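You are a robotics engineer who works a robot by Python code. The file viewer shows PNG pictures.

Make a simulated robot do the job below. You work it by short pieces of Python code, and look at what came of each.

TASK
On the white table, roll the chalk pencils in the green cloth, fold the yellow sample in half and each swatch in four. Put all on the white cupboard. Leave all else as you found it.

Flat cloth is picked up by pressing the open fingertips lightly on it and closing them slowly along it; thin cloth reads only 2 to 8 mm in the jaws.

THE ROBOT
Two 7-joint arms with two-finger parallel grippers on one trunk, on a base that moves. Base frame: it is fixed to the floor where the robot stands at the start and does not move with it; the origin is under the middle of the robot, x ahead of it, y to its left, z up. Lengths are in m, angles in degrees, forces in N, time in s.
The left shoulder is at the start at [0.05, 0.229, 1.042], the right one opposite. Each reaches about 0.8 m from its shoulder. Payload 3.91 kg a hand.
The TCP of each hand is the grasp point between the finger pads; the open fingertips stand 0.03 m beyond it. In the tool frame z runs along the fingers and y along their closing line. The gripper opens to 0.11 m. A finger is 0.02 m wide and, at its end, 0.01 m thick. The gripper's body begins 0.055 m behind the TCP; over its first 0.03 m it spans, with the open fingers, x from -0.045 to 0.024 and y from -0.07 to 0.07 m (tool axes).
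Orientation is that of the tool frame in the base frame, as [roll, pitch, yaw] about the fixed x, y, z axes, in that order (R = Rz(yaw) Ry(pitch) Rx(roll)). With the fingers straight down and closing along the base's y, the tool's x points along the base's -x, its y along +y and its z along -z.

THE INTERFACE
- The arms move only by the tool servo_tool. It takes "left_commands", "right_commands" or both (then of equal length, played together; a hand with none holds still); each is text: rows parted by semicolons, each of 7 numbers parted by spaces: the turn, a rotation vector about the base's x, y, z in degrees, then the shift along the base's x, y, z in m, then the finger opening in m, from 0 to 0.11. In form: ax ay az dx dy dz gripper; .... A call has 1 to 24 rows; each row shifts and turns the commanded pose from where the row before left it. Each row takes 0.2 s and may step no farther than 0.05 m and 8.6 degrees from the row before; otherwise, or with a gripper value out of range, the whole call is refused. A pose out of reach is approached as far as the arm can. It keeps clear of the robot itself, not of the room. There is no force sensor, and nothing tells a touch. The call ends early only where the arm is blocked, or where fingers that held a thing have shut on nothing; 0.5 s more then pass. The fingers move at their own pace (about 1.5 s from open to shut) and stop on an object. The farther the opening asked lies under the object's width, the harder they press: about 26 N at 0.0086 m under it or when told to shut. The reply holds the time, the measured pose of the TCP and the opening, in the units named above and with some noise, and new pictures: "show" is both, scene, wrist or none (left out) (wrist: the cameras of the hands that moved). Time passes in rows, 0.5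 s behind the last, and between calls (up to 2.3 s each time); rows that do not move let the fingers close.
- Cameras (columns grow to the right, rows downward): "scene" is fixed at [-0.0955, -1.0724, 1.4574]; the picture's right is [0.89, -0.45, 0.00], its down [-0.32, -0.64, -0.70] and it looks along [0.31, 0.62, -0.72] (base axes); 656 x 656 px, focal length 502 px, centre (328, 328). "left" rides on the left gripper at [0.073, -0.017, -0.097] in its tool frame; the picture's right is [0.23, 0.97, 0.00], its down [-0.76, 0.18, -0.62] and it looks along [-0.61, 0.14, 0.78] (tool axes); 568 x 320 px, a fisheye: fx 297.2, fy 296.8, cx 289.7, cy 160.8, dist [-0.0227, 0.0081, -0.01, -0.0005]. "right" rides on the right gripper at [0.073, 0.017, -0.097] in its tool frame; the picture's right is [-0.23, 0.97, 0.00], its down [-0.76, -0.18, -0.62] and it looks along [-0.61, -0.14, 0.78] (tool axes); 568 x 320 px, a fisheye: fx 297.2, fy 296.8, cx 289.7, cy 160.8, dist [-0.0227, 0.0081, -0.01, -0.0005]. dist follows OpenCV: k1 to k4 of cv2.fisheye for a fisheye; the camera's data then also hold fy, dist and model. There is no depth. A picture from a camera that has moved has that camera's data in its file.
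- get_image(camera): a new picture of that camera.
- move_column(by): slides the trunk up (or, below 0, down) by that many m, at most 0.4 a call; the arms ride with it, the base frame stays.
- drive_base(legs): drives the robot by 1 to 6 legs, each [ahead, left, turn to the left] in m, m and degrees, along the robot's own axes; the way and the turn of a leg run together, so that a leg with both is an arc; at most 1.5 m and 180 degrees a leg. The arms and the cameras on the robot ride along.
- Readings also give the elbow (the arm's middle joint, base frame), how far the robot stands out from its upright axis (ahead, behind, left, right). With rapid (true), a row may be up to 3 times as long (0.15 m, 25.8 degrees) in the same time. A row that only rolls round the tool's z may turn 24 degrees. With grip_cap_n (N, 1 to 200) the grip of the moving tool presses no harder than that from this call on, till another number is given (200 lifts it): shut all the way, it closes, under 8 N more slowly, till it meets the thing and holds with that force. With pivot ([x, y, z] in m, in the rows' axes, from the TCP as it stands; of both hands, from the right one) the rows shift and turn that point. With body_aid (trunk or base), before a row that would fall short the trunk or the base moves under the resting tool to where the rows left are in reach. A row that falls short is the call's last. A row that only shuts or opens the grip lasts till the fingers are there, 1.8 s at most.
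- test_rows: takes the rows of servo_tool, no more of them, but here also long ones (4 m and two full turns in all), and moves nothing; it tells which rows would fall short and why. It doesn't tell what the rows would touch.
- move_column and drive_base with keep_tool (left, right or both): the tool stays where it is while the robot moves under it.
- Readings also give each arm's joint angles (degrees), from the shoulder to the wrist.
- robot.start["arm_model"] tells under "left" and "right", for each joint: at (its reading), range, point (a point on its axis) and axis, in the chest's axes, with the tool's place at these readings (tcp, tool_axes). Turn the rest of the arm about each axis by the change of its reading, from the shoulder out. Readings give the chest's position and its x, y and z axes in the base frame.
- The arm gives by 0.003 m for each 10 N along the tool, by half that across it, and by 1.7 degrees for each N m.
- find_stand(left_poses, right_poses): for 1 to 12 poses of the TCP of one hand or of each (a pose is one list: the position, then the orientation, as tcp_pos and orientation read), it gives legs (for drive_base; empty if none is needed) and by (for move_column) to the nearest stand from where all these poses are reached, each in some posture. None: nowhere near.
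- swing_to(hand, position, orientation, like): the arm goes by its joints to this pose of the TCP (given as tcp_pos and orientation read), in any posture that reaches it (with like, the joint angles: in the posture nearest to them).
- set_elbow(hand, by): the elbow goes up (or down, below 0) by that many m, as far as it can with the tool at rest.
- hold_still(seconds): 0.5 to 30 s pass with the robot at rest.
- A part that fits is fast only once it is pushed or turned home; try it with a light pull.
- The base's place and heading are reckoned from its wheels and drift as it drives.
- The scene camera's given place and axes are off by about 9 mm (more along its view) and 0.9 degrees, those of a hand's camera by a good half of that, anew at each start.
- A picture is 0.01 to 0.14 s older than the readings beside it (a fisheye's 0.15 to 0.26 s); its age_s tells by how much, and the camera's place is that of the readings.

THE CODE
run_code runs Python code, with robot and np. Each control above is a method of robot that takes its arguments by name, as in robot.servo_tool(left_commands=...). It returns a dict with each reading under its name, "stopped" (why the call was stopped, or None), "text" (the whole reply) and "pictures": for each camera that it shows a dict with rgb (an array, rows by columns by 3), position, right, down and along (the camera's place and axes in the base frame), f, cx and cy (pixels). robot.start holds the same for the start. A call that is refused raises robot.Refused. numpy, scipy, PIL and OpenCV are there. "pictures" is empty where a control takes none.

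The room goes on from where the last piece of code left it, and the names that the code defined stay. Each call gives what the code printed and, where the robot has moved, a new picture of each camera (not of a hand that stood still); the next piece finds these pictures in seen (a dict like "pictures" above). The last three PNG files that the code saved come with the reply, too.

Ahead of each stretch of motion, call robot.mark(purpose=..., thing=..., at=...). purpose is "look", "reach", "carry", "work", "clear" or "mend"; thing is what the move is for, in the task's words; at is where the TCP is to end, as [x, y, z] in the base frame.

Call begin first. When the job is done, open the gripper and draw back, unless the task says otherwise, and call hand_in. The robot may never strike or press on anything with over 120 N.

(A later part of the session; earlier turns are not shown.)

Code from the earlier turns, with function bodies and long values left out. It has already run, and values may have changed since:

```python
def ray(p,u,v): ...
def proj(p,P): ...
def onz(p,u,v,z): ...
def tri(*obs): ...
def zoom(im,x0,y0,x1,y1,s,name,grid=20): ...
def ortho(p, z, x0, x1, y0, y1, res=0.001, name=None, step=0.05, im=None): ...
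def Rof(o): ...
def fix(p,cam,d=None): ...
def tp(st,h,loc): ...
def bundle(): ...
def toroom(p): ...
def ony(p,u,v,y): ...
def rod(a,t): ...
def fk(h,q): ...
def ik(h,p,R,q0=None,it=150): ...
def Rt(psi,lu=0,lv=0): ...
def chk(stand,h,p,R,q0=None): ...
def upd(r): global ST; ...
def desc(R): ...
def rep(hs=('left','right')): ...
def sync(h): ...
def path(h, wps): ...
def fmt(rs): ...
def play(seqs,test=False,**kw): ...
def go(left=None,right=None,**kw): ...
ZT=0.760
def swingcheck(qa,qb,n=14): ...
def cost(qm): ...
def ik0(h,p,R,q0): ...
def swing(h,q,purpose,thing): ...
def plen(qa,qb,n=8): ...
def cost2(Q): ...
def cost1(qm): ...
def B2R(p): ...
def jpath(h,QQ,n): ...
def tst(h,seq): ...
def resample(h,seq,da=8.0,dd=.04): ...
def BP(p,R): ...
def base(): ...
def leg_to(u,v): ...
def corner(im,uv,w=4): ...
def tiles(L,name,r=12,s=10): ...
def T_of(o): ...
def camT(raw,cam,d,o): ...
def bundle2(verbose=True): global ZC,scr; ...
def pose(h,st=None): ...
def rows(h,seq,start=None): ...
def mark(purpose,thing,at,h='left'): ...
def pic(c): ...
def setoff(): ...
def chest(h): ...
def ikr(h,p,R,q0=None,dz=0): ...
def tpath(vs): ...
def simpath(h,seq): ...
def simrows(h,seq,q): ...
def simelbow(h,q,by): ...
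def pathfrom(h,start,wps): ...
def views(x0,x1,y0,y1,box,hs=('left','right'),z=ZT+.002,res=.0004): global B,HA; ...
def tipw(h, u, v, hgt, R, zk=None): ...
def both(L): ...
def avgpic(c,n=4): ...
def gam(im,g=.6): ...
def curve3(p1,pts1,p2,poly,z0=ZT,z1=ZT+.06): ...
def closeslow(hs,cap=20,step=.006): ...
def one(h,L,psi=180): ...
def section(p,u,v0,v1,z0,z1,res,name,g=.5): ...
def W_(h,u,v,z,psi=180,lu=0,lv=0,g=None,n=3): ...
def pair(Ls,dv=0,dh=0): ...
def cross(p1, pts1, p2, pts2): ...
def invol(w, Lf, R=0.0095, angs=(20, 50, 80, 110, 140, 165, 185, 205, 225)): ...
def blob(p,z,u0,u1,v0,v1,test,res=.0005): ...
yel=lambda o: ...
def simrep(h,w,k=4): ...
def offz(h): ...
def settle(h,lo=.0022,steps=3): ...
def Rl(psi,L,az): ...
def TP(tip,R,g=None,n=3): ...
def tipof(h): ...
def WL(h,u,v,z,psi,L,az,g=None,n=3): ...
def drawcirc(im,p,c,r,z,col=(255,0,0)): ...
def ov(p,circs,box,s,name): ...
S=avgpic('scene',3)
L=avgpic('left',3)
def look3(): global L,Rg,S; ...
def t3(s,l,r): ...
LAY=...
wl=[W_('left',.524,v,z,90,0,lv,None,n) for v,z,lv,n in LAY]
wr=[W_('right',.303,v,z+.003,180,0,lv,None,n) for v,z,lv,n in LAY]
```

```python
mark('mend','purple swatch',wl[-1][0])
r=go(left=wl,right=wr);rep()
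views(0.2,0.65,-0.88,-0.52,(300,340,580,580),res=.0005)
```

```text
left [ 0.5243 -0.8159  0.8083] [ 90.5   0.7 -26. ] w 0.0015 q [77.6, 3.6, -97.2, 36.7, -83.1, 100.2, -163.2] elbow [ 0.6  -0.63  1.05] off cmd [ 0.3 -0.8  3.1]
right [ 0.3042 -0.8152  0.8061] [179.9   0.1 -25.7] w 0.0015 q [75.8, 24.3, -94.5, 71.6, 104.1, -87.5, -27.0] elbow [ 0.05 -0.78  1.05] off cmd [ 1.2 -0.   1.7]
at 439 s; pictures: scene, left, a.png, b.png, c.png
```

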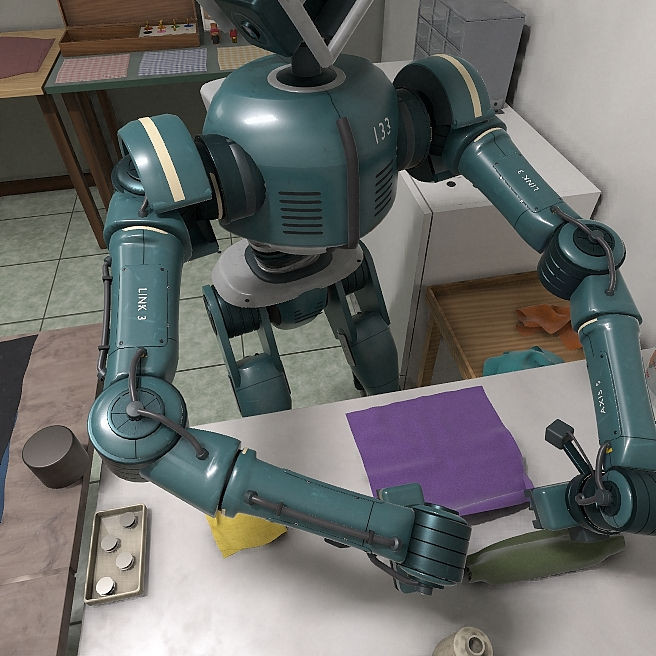

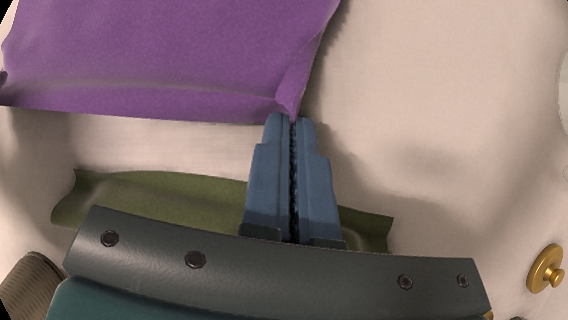

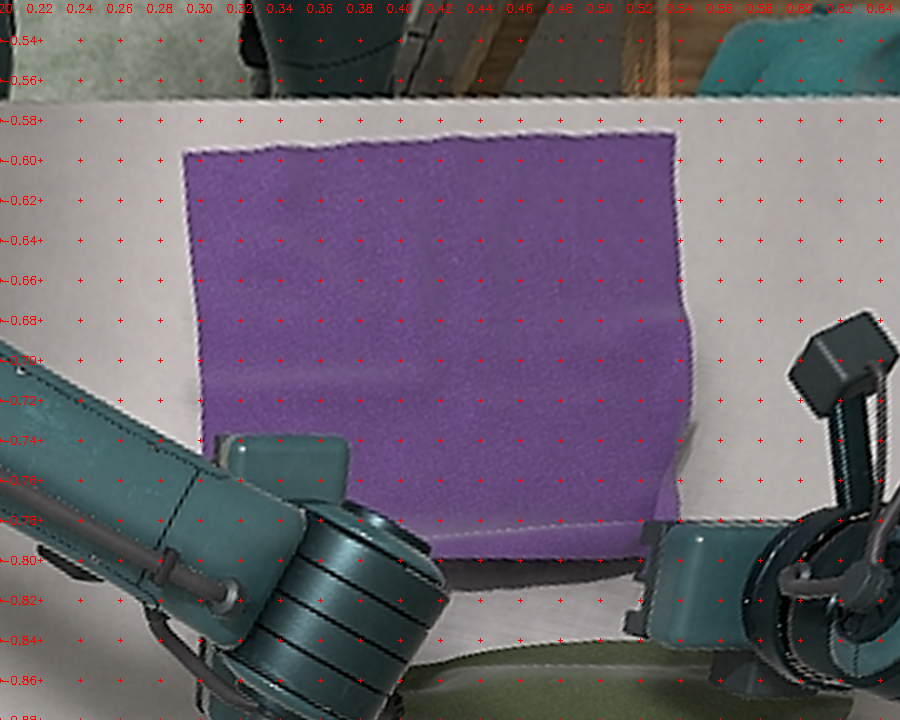

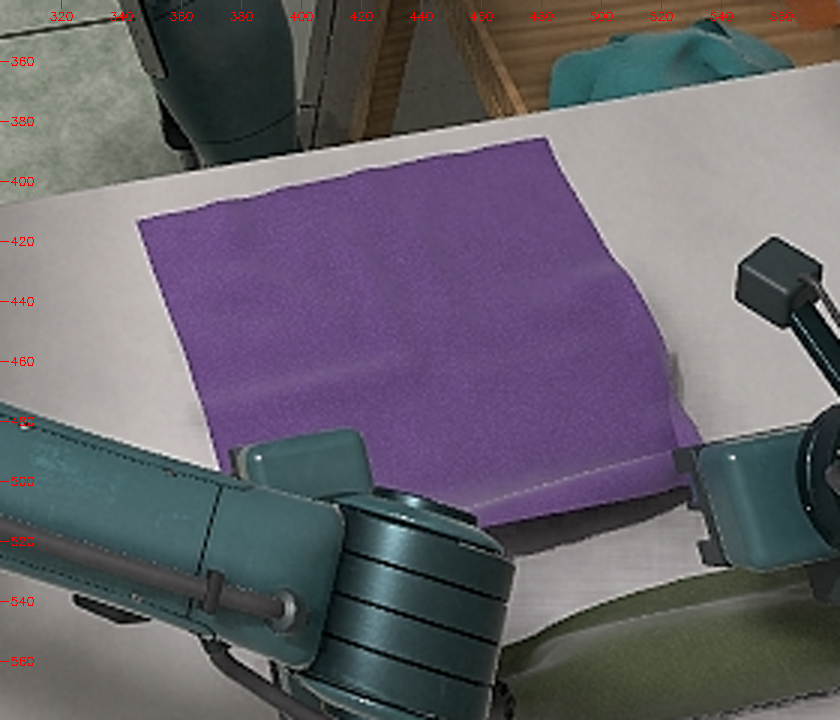

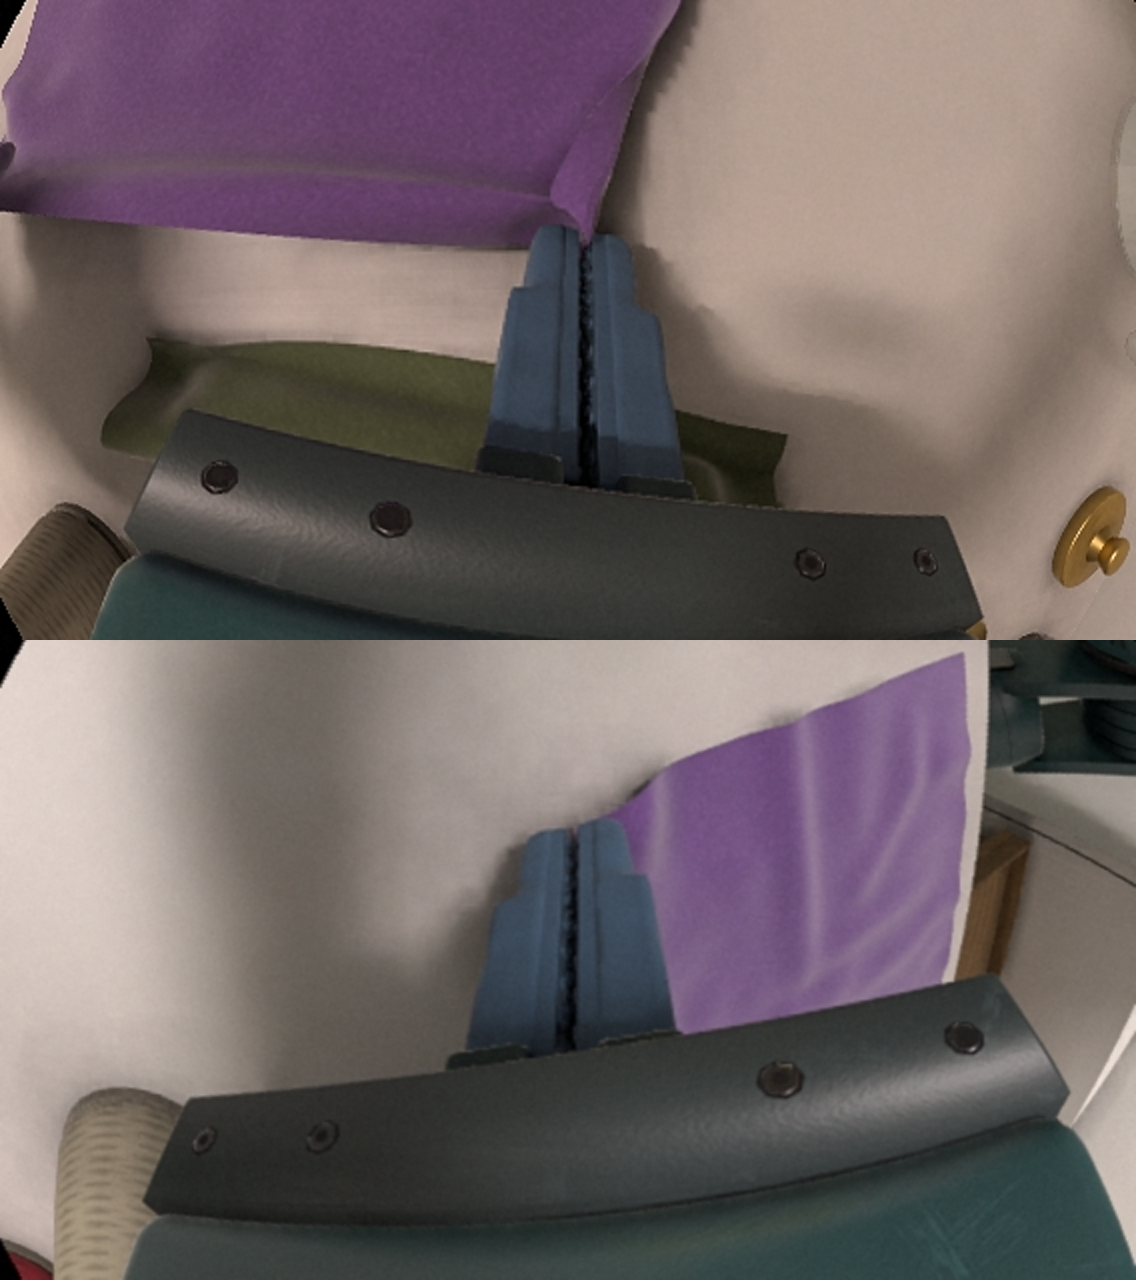

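```python
w=[W_('left',.526,-.803,.016,90,0,-26,.018,2),W_('left',.532,-.808,.045,100,0,-18,.022,2),W_('left',.535,-.812,.04,180,0,0,.022,11)]
mark('reach','purple swatch',W_('left',.535,-.812,0,180)[0])
simrep('left',w,5)
r=go(left=w);rep(['left'])
L=avgpic('left',2);S=avgpic('scene',2)
ortho(L,ZT+.003,0.46,0.60,-0.86,-0.74,.00016,'b.png',0.01,im=gam(L['rgb']))
ortho(S,ZT+.003,0.25,0.62,-0.88,-0.56,.0004,'a.png',0.02,im=gam(S['rgb']))
```

```text
left [  77.    3.  -98.   36.  -84.  100. -164.] 0.0 [ 0.59 -0.62  1.05]
left [  82.   16.  -96.   59.  -85.   92. -130.] 0.0 [ 0.65 -0.59  1.08]
left [ 82.  22. -96.  71. -88.  83. -88.] 0.0 [ 0.68 -0.57  1.08]
left [ 83.  25. -97.  79. -95.  78. -53.] 0.0 [ 0.7  -0.57  1.08]
left [ 0.5365 -0.8119  0.8351] [-179.8   -0.1    0.2] w 0.0205 q [83.9, 25.5, -98.7, 78.9, -93.5, 77.7, -52.9] elbow [ 0.71 -0.58  1.09] off cmd [1.5 0.1 2.9]
at 443 s; pictures: scene, left, b.png, a.png
```

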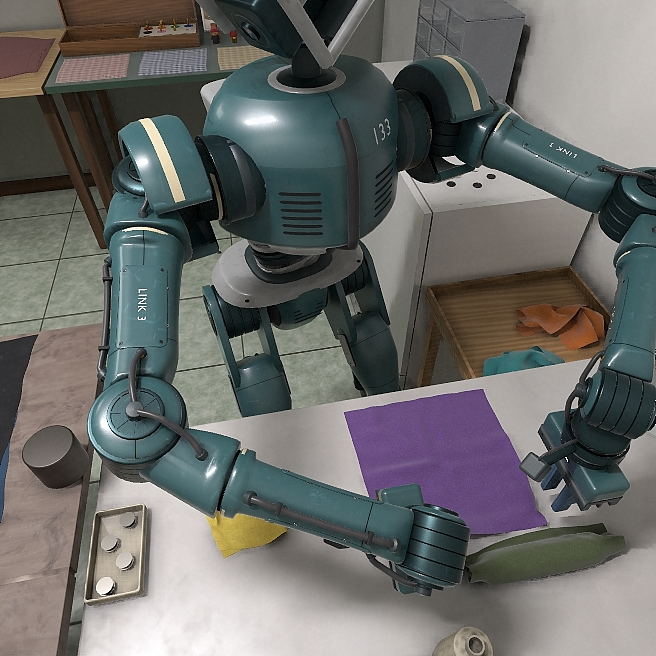

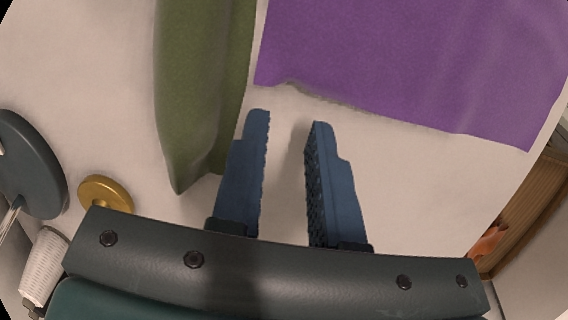

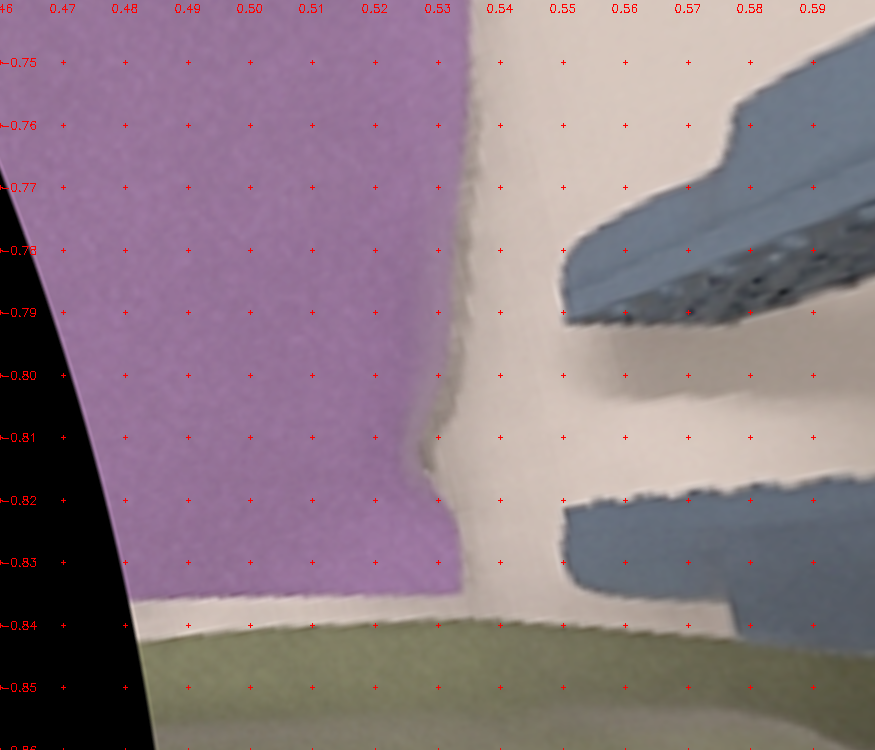

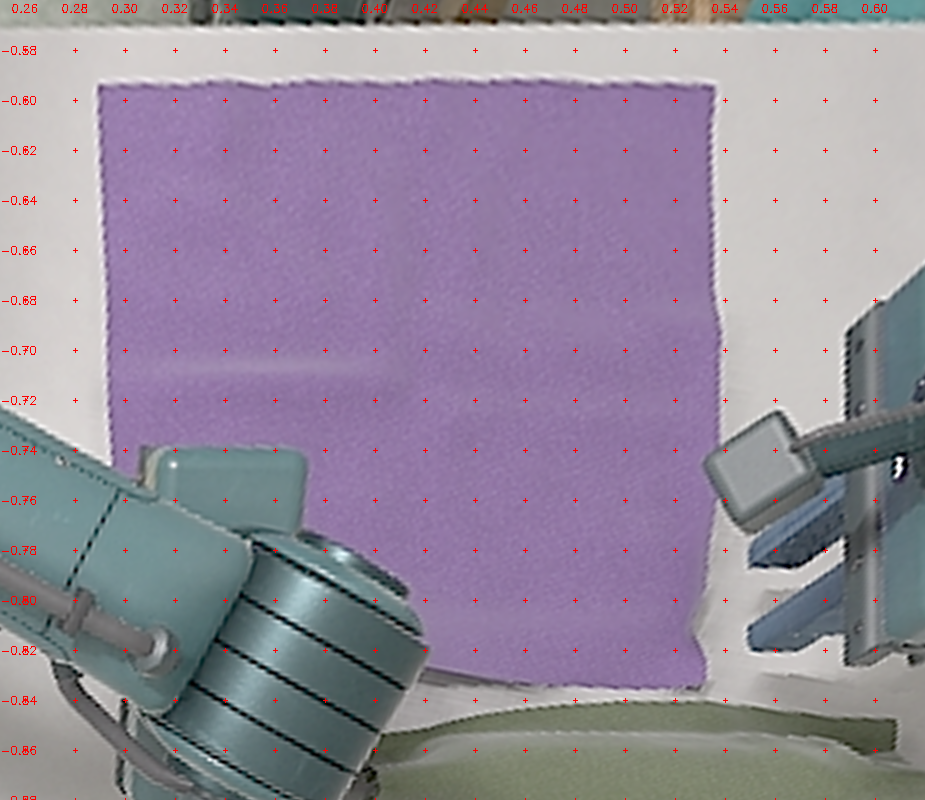

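```python
w=[W_('left',.525,-.826,.014,180,0,12,None,2),W_('left',.525,-.8265,.0018,180,0,12,None,2),W_('left',.525,-.812,.0018,180,0,12,None,3)]
mark('reach','purple swatch',w[-1][0])
r=go(left=w);rep(['left'])
L=avgpic('left',2)
ortho(L,ZT+.002,0.46,0.60,-0.86,-0.74,.00016,'b.png',0.01,im=gam(L['rgb']))
```

```text
left [ 0.5258 -0.807   0.799 ] [-179.7   -0.2   12.7] w 0.0224 q [80.2, 29.7, -101.6, 89.5, -108.6, 65.0, -41.7] elbow [ 0.72 -0.56  1.07] off cmd [ 0.8 -1.2  5.6]
at 444 s; pictures: scene, left, b.png
```

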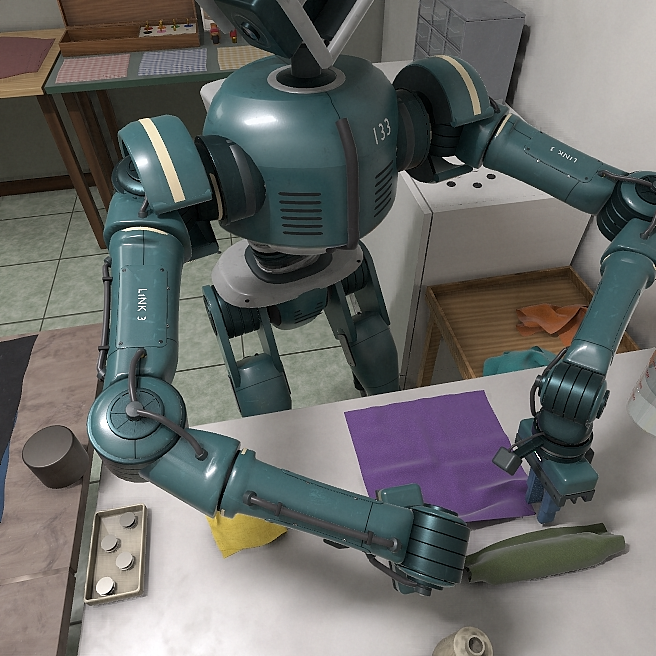

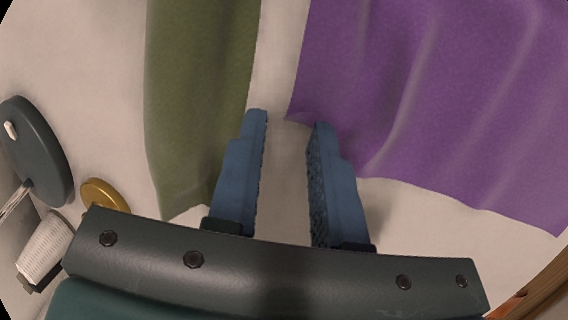

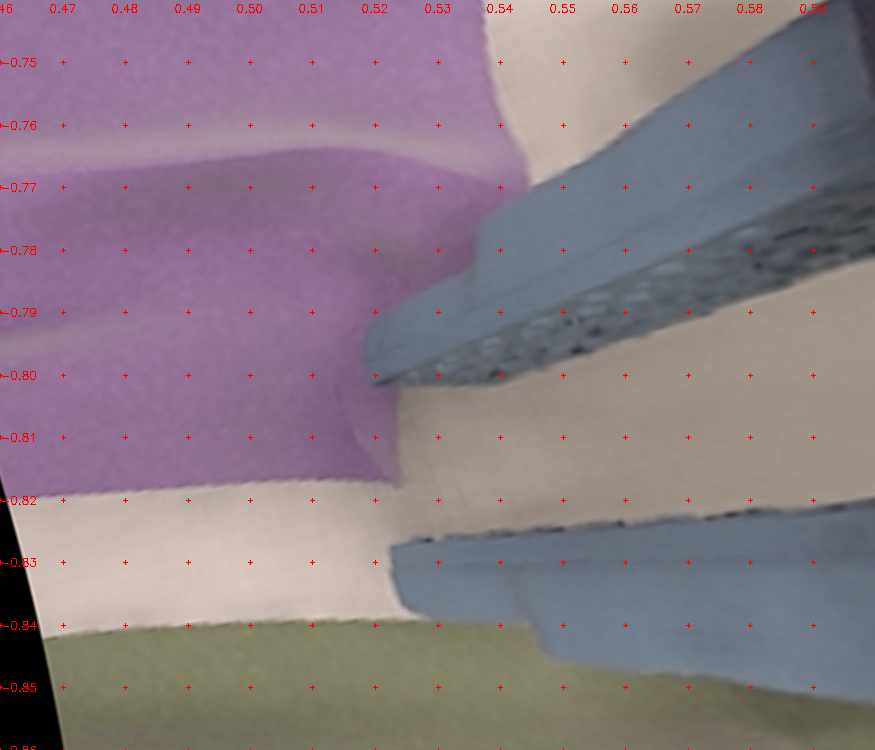

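```python
w=[W_('left',.522,-.811,.008,180,0,5,None,1),W_('left',.518,-.8105,.007,180,0,0,None,1)]
r=go(left=w)
L=pic('left');ortho(L,ZT+.002,0.46,0.60,-0.86,-0.74,.00016,'a.png',0.01,im=gam(L['rgb']))
```

```text
at 445 s; pictures: scene, left, a.png
```

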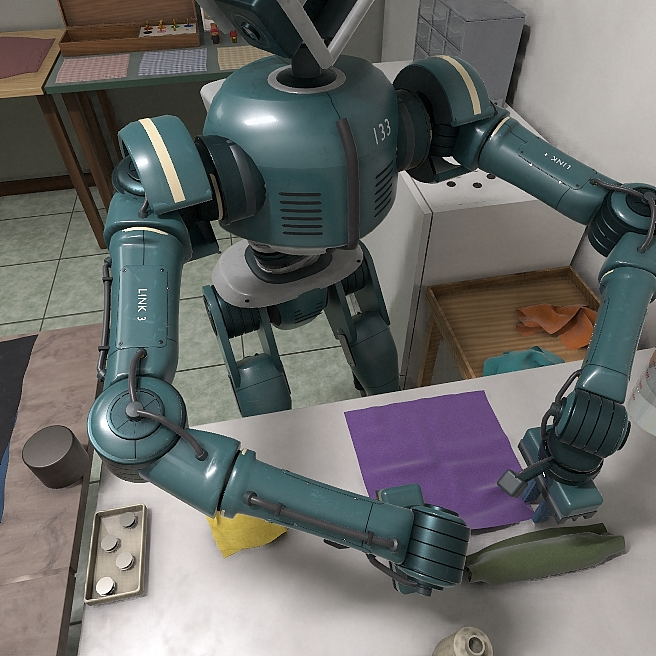

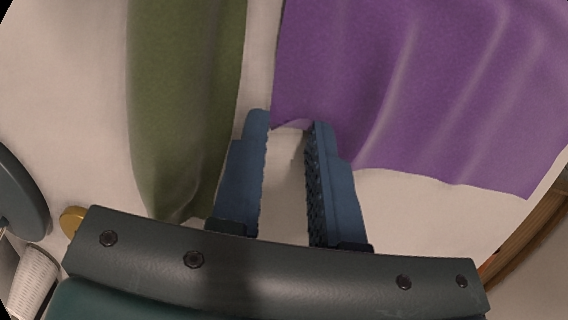

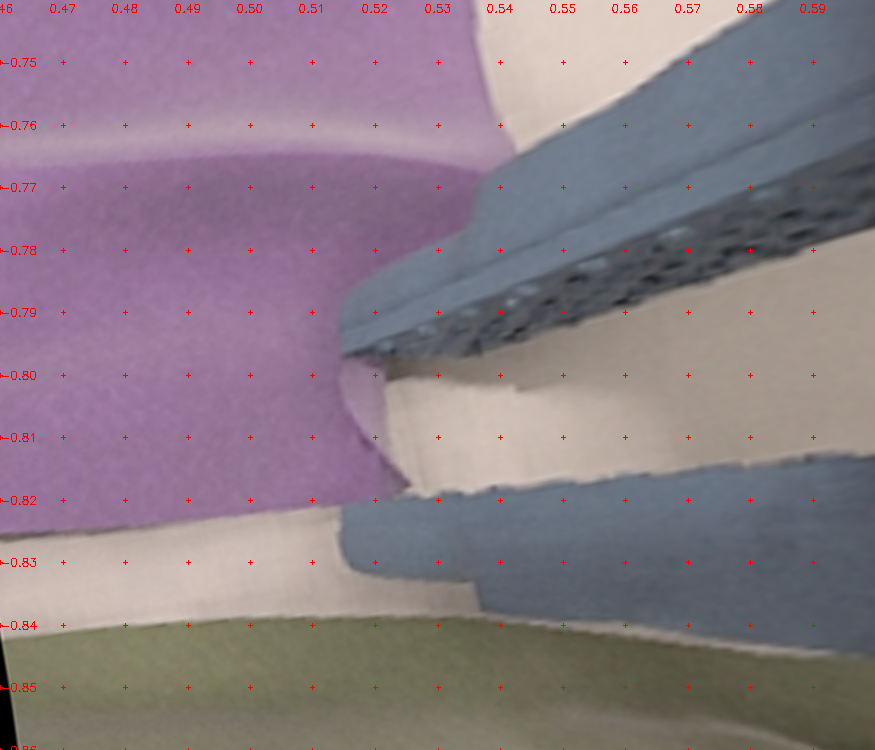

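```python
r=go(left=[W_('left',.5125,-.813,.006,182,n=1),W_('left',.5125,-.813,-.001,182,n=2)]);print(settle('left',.0035,1));rep(['left'])
r=closeslow(['left'],cap=20);rep(['left'])
L=pic('left');zoom(gam(L['rgb']),200,40,400,200,5,'a.png')
```

```text
True
left [ 0.514  -0.8132  0.7955] [-177.9   -0.     0.3] w 0.0232 q [79.9, 21.6, -100.1, 75.9, -96.2, 74.2, -49.3] elbow [ 0.69 -0.58  1.07] off cmd [ 1.5 -0.2  4.3]
left [ 0.5137 -0.8129  0.7955] [-177.9   -0.     0.2] w 0.0 q [79.9, 21.6, -100.1, 75.9, -96.2, 74.3, -49.3] elbow [ 0.69 -0.58  1.07] off cmd [1.2 0.1 4.3]
at 452 s; pictures: scene, left, a.png
```

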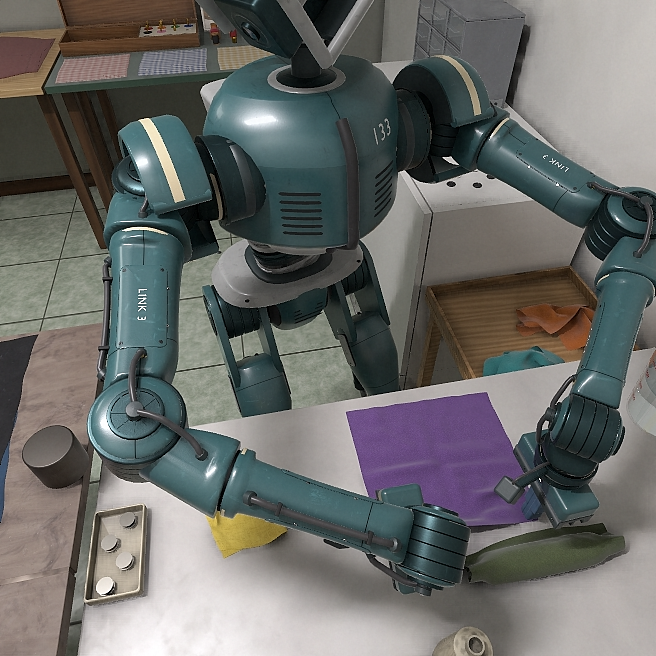

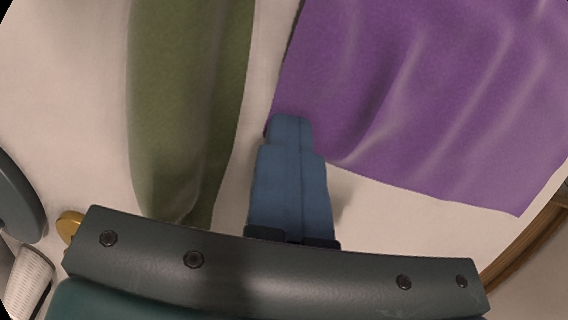

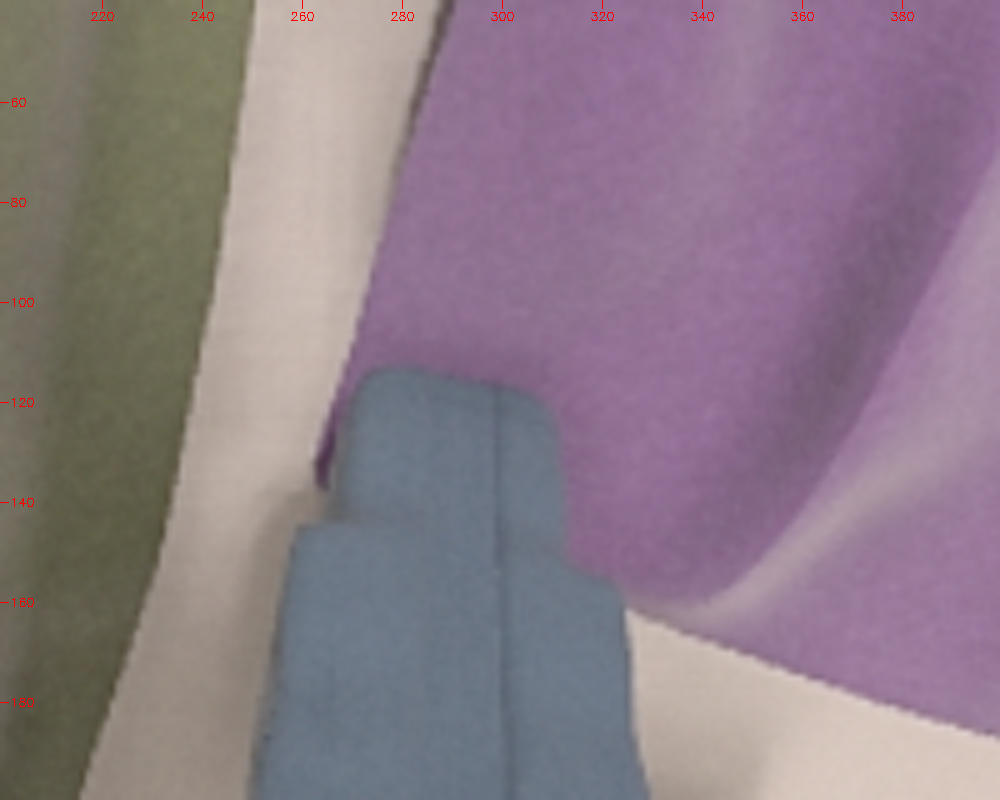

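```python
w=[W_('left',.514,-.805,-.001,182,n=2),W_('left',.515,-.806,.010,182,0,-2,.008,1),W_('left',.516,-.810,.010,182,0,-4,.026,3)]
mark('mend','purple swatch',w[-1][0])
r=go(left=w);rep(['left'])
L=pic('left');ortho(L,ZT+.002,0.46,0.60,-0.86,-0.74,.00016,'a.png',0.01,im=gam(L['rgb']))
```

```text
left [ 0.5168 -0.8119  0.8052] [-177.9   -0.2   -3.5] w 0.0258 q [80.7, 20.4, -99.4, 73.1, -92.9, 78.3, -51.7] elbow [ 0.69 -0.59  1.07] off cmd [0.8 0.2 3. ]
at 454 s; pictures: scene, left, a.png
```

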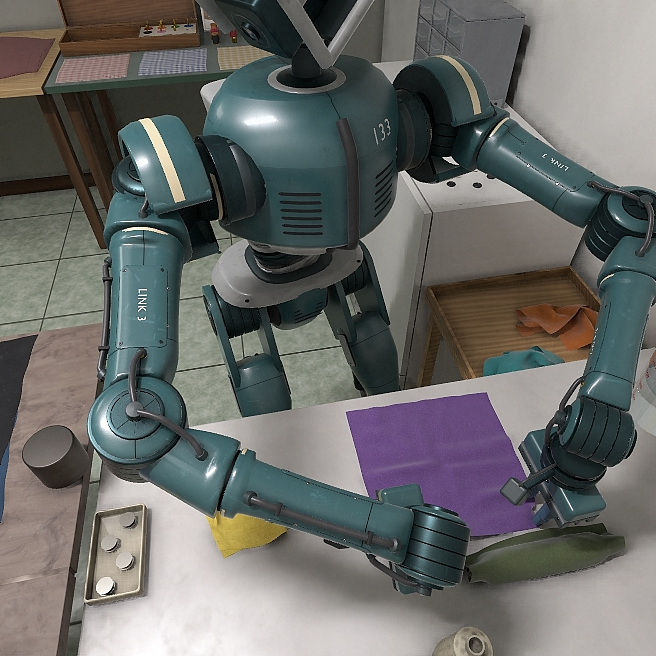

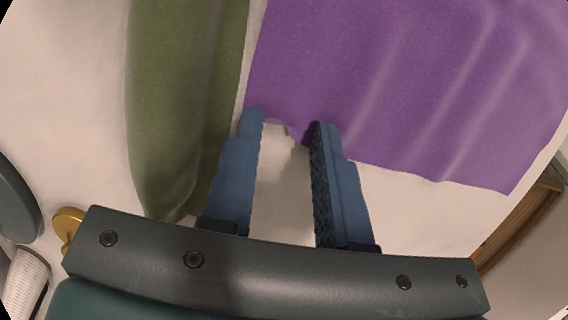

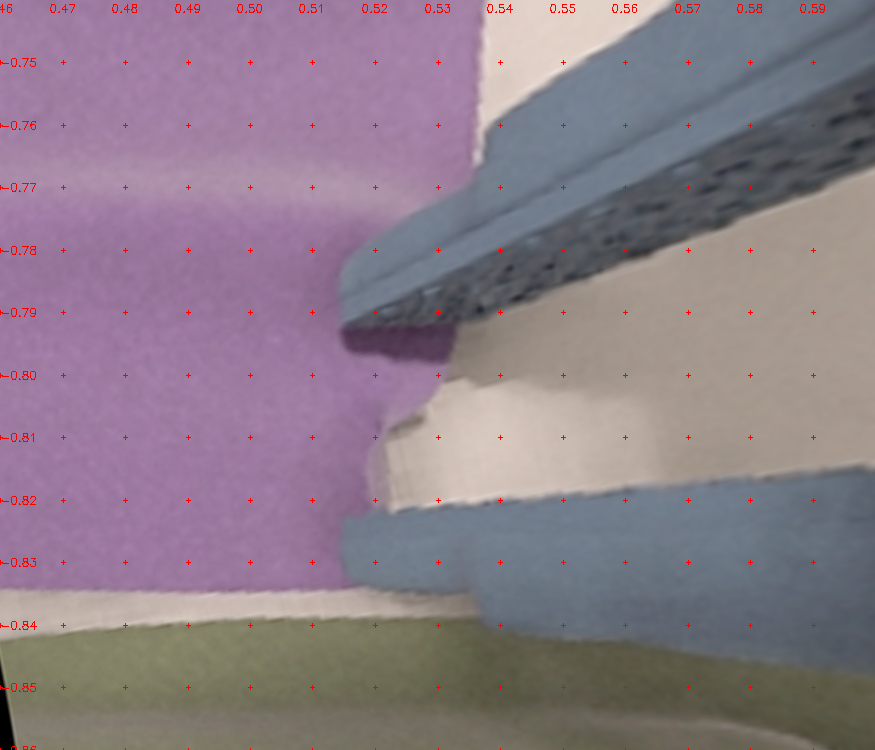

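```python
w=[W_('left',.506,-.826,.012,181,0,6,.023,2),W_('left',.505,-.8265,.0022,181,0,12,None,2),W_('left',.505,-.811,.0022,181,0,12,None,3),W_('left',.505,-.8105,-.002,181,0,-2,None,3)]
mark('mend','purple swatch',w[-1][0])
r=go(left=w);rep(['left'])
L=pic('left');ortho(L,ZT+.002,0.46,0.60,-0.86,-0.74,.00016,'a.png',0.01,im=gam(L['rgb']))
```

```text
left [ 0.5056 -0.8121  0.7948] [-178.8   -0.2   -1.7] w 0.0228 q [80.4, 19.6, -101.1, 74.1, -94.0, 75.3, -50.3] elbow [ 0.68 -0.59  1.07] off cmd [ 0.6 -0.6  4.6]
at 456 s; pictures: scene, left, a.png
```

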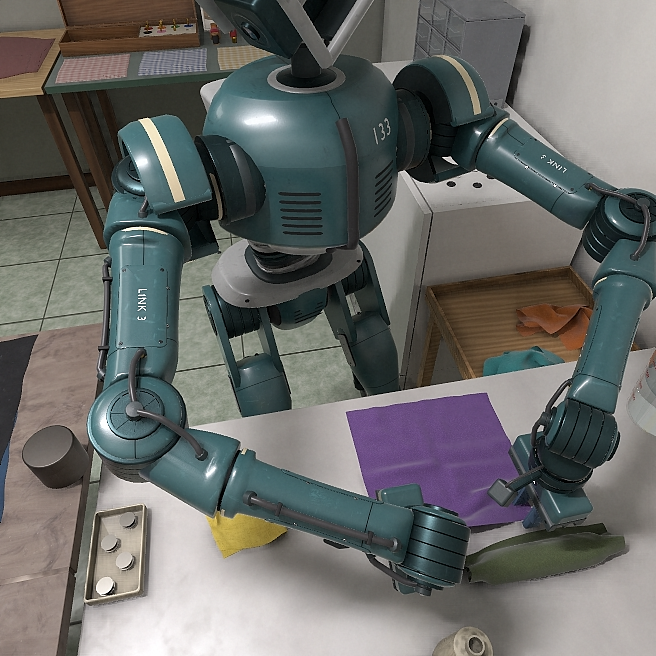

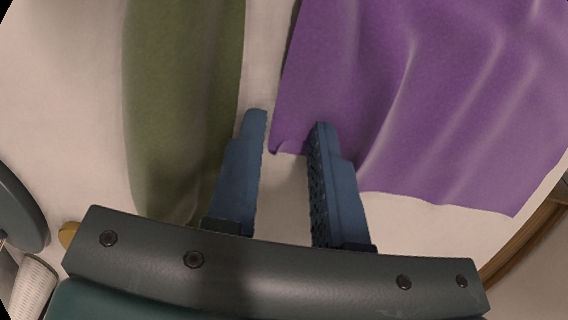

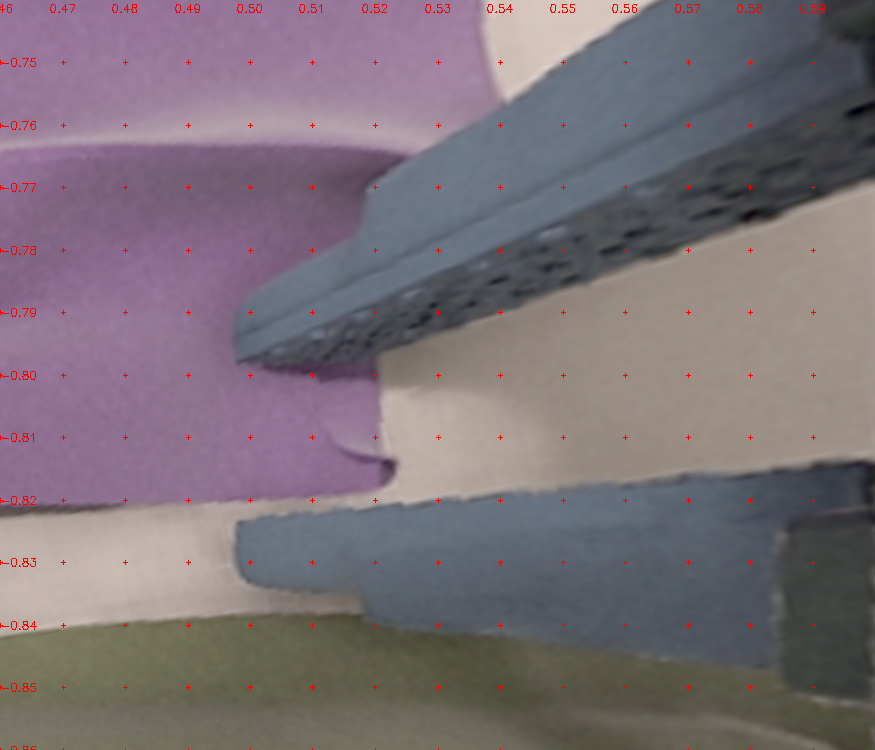

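```python
r=closeslow(['left'],cap=20,step=.004);rep(['left'])
L=pic('left');zoom(gam(L['rgb']),200,40,400,200,5,'a.png')
S=avgpic('scene',2);ortho(S,ZT+.003,0.25,0.62,-0.88,-0.56,.0004,'b.png',0.02,im=gam(S['rgb']))
```

```text
left [ 0.5056 -0.8119  0.7952] [-178.7    0.3   -1.7] w 0.0015 q [80.3, 19.8, -100.9, 74.2, -93.8, 75.1, -50.5] elbow [ 0.68 -0.59  1.07] off cmd [ 0.6 -0.4  5. ]
at 458 s; pictures: scene, left, a.png, b.png
```

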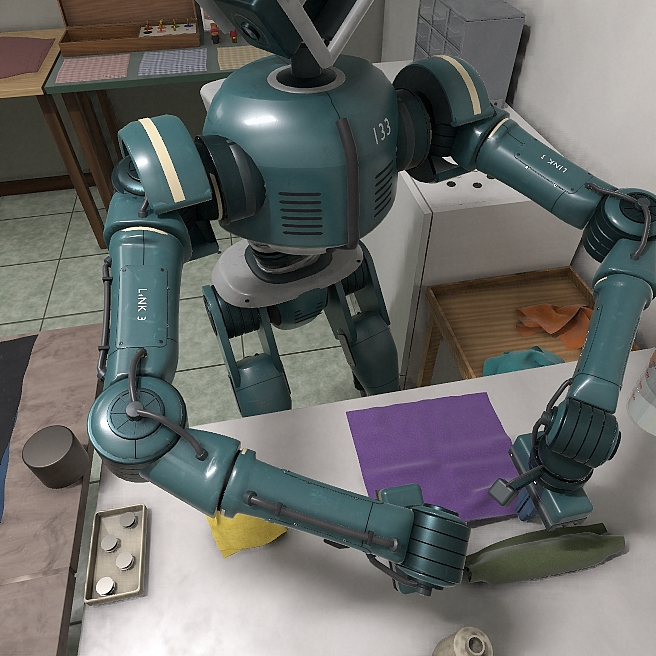

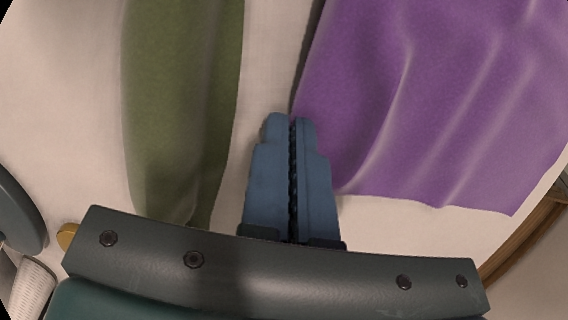

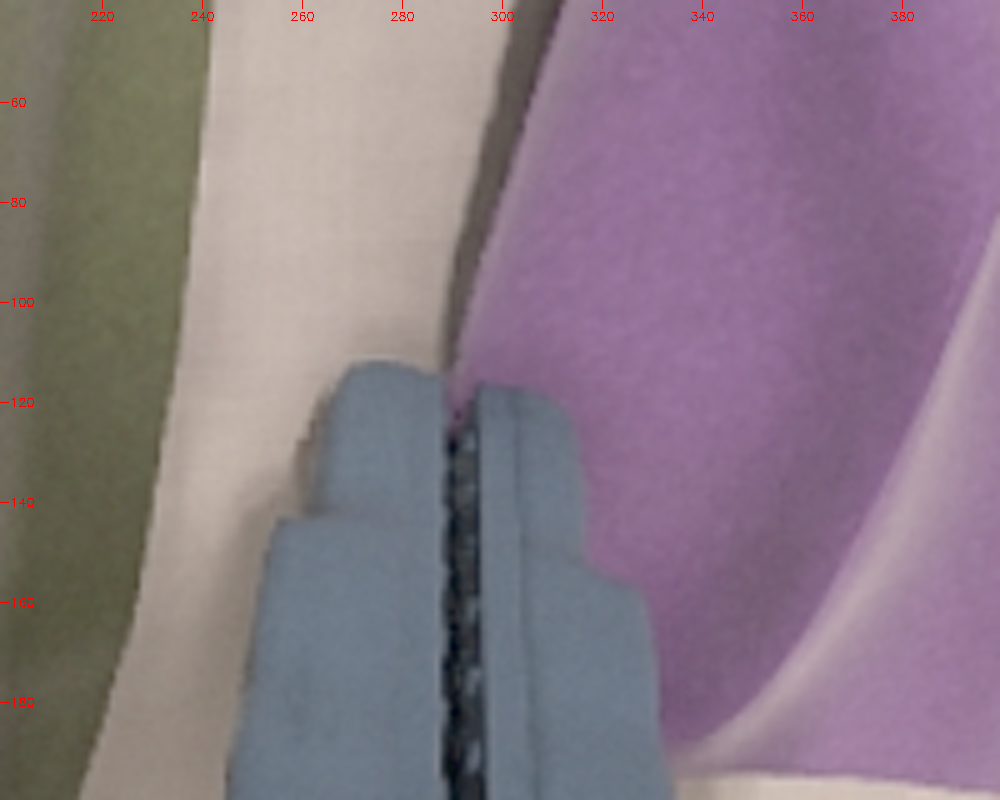

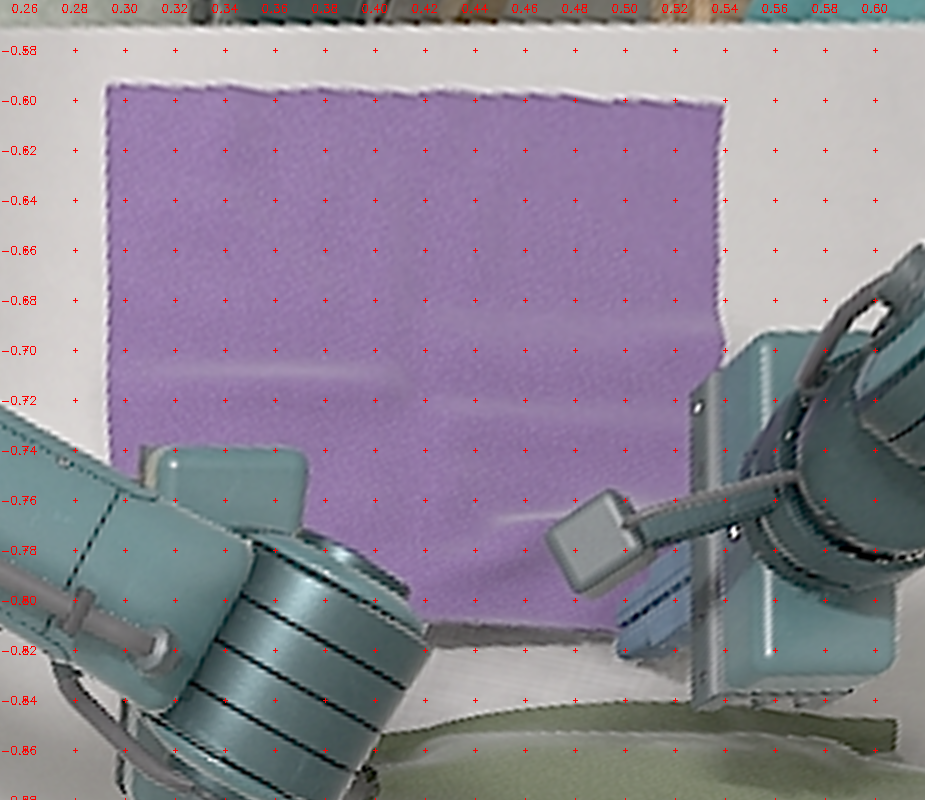

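```python
wr=one('right',[(.303,-.797,.045,0,-14,None,2),(.304,-.762,.082,0,-2,None,3),(.305,-.70,.092,0,10,None,3),(.306,-.635,.042,0,24,None,4)])
wl=one('left',[(.507,-.803,.038,0,-4,None,2),(.509,-.768,.079,0,2,None,3),(.511,-.706,.089,0,11,None,3),(.513,-.641,.039,0,24,None,4)],psi=179)
mark('work','purple swatch',wl[-1][0])
r=go(left=wl,right=wr);rep()
views(0.24,0.60,-0.80,-0.52,(320,340,560,540),res=.0004)
```

```text
left [ 0.514  -0.6283  0.8312] [178.9   0.3  24.3] w 0.0015 q [78.9, 53.3, -108.9, 138.4, -140.2, 70.6, -12.4] elbow [ 0.8  -0.45  1.08] off cmd [1.  0.5 2.6]
right [ 0.3061 -0.6234  0.8287] [179.9   0.5  23.9] w 0.0015 q [83.0, 11.4, -113.9, 132.4, 53.3, -96.0, 53.4] elbow [ 0.12 -0.78  1.08] off cmd [ 0.1 -0.6  0.8]
at 461 s; pictures: scene, right, left, a.png, b.png, c.png
```

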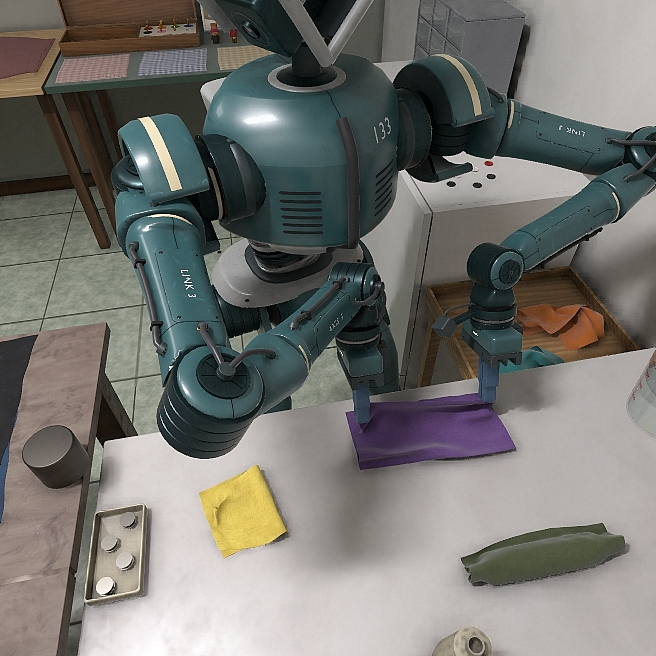

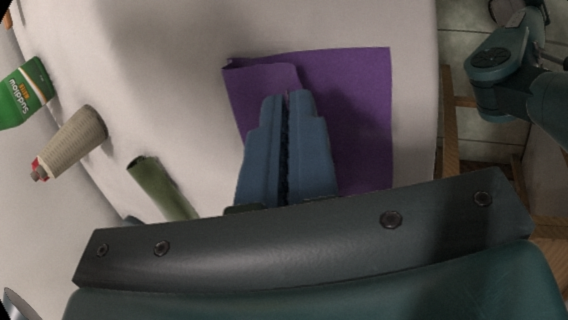

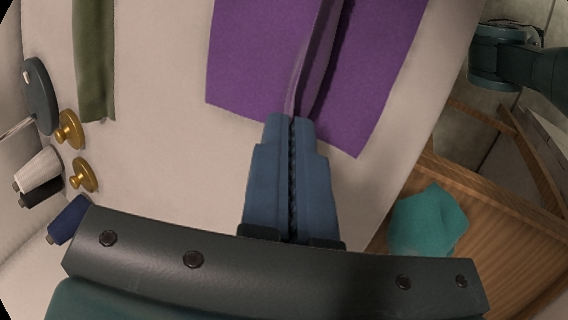

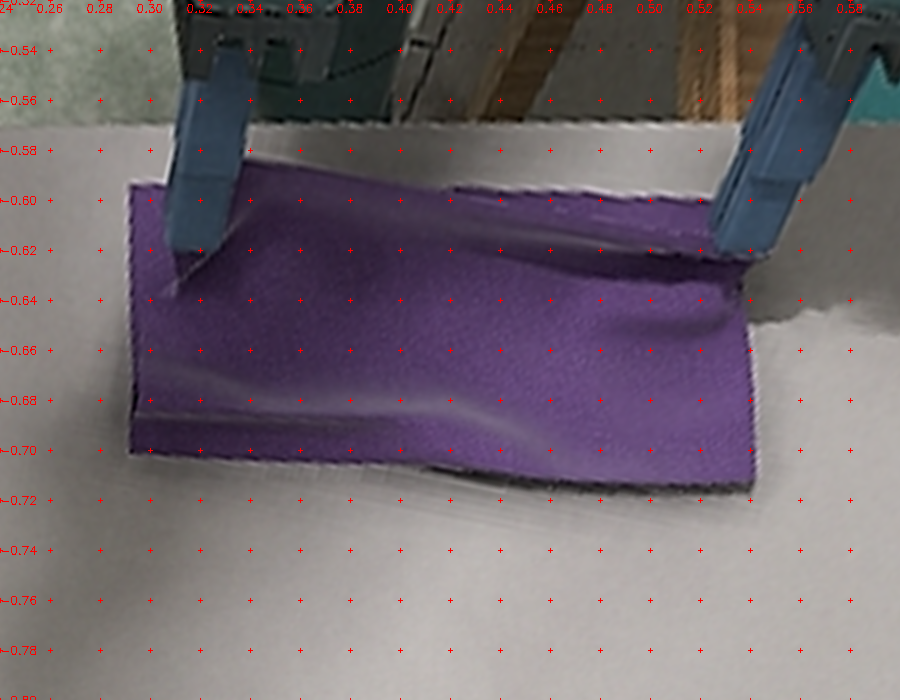

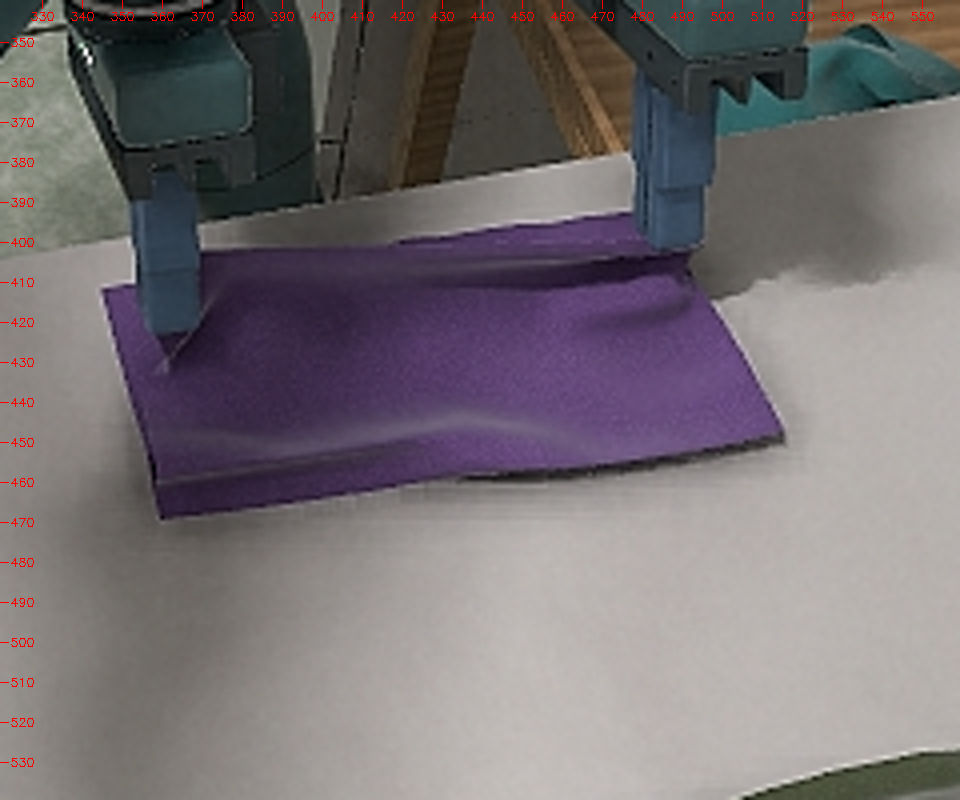

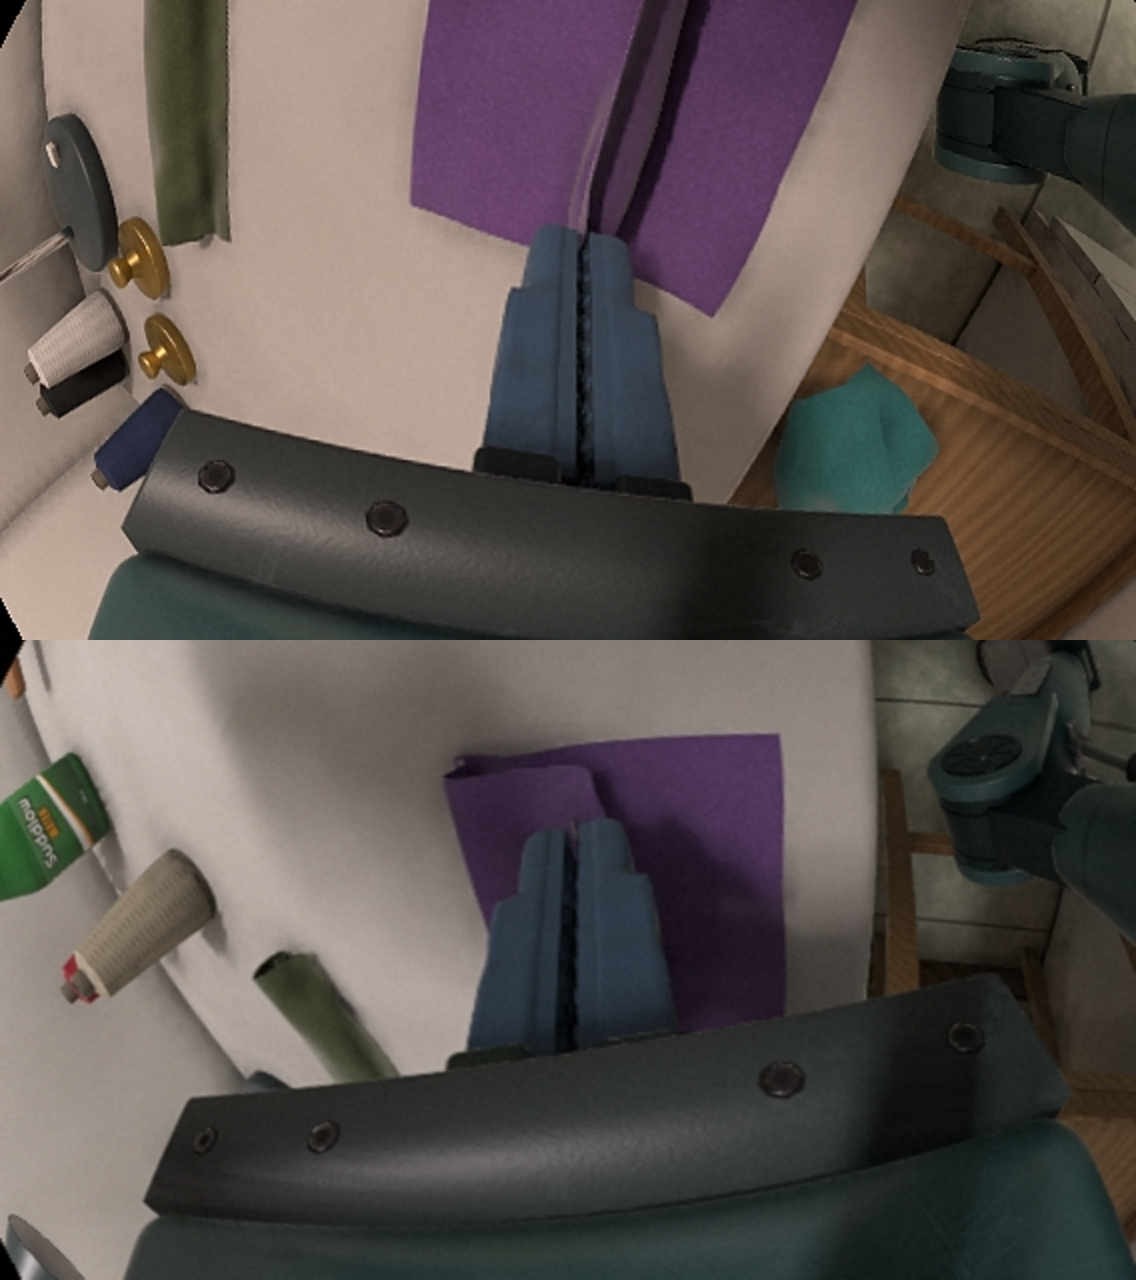

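```python
wr=one('right',[(.305,-.616,.017,0,27,None,3)])
wl=one('left',[(.514,-.614,.015,0,27,None,3)],psi=179)
simrep('left',wl,3)
mark('work','purple swatch',wl[-1][0])
r=go(left=wl,right=wr);rep()
views(0.24,0.60,-0.80,-0.52,(320,340,560,540),res=.0004)
```

```text
left [  77.   54. -110.  139. -145.   71.  -11.] 0.0 [ 0.79 -0.44  1.07]
left [  72.   56. -113.  141. -154.   70.   -8.] 0.0 [ 0.79 -0.42  1.06]
left [ 0.5151 -0.6002  0.8063] [179.1  -0.1  27.2] w 0.0015 q [73.7, 55.7, -114.0, 141.5, -154.0, 70.4, -7.3] elbow [ 0.8  -0.44  1.06] off cmd [1.1 0.2 2.3]
right [ 0.3053 -0.6025  0.8034] [-179.9    0.2   26.9] w 0.0015 q [78.7, 6.3, -118.7, 131.3, 47.5, -99.4, 59.2] elbow [ 0.15 -0.77  1.05] off cmd [ 0.3 -0.2  1.2]
at 462 s; pictures: scene, right, left, a.png, b.png, c.png
```

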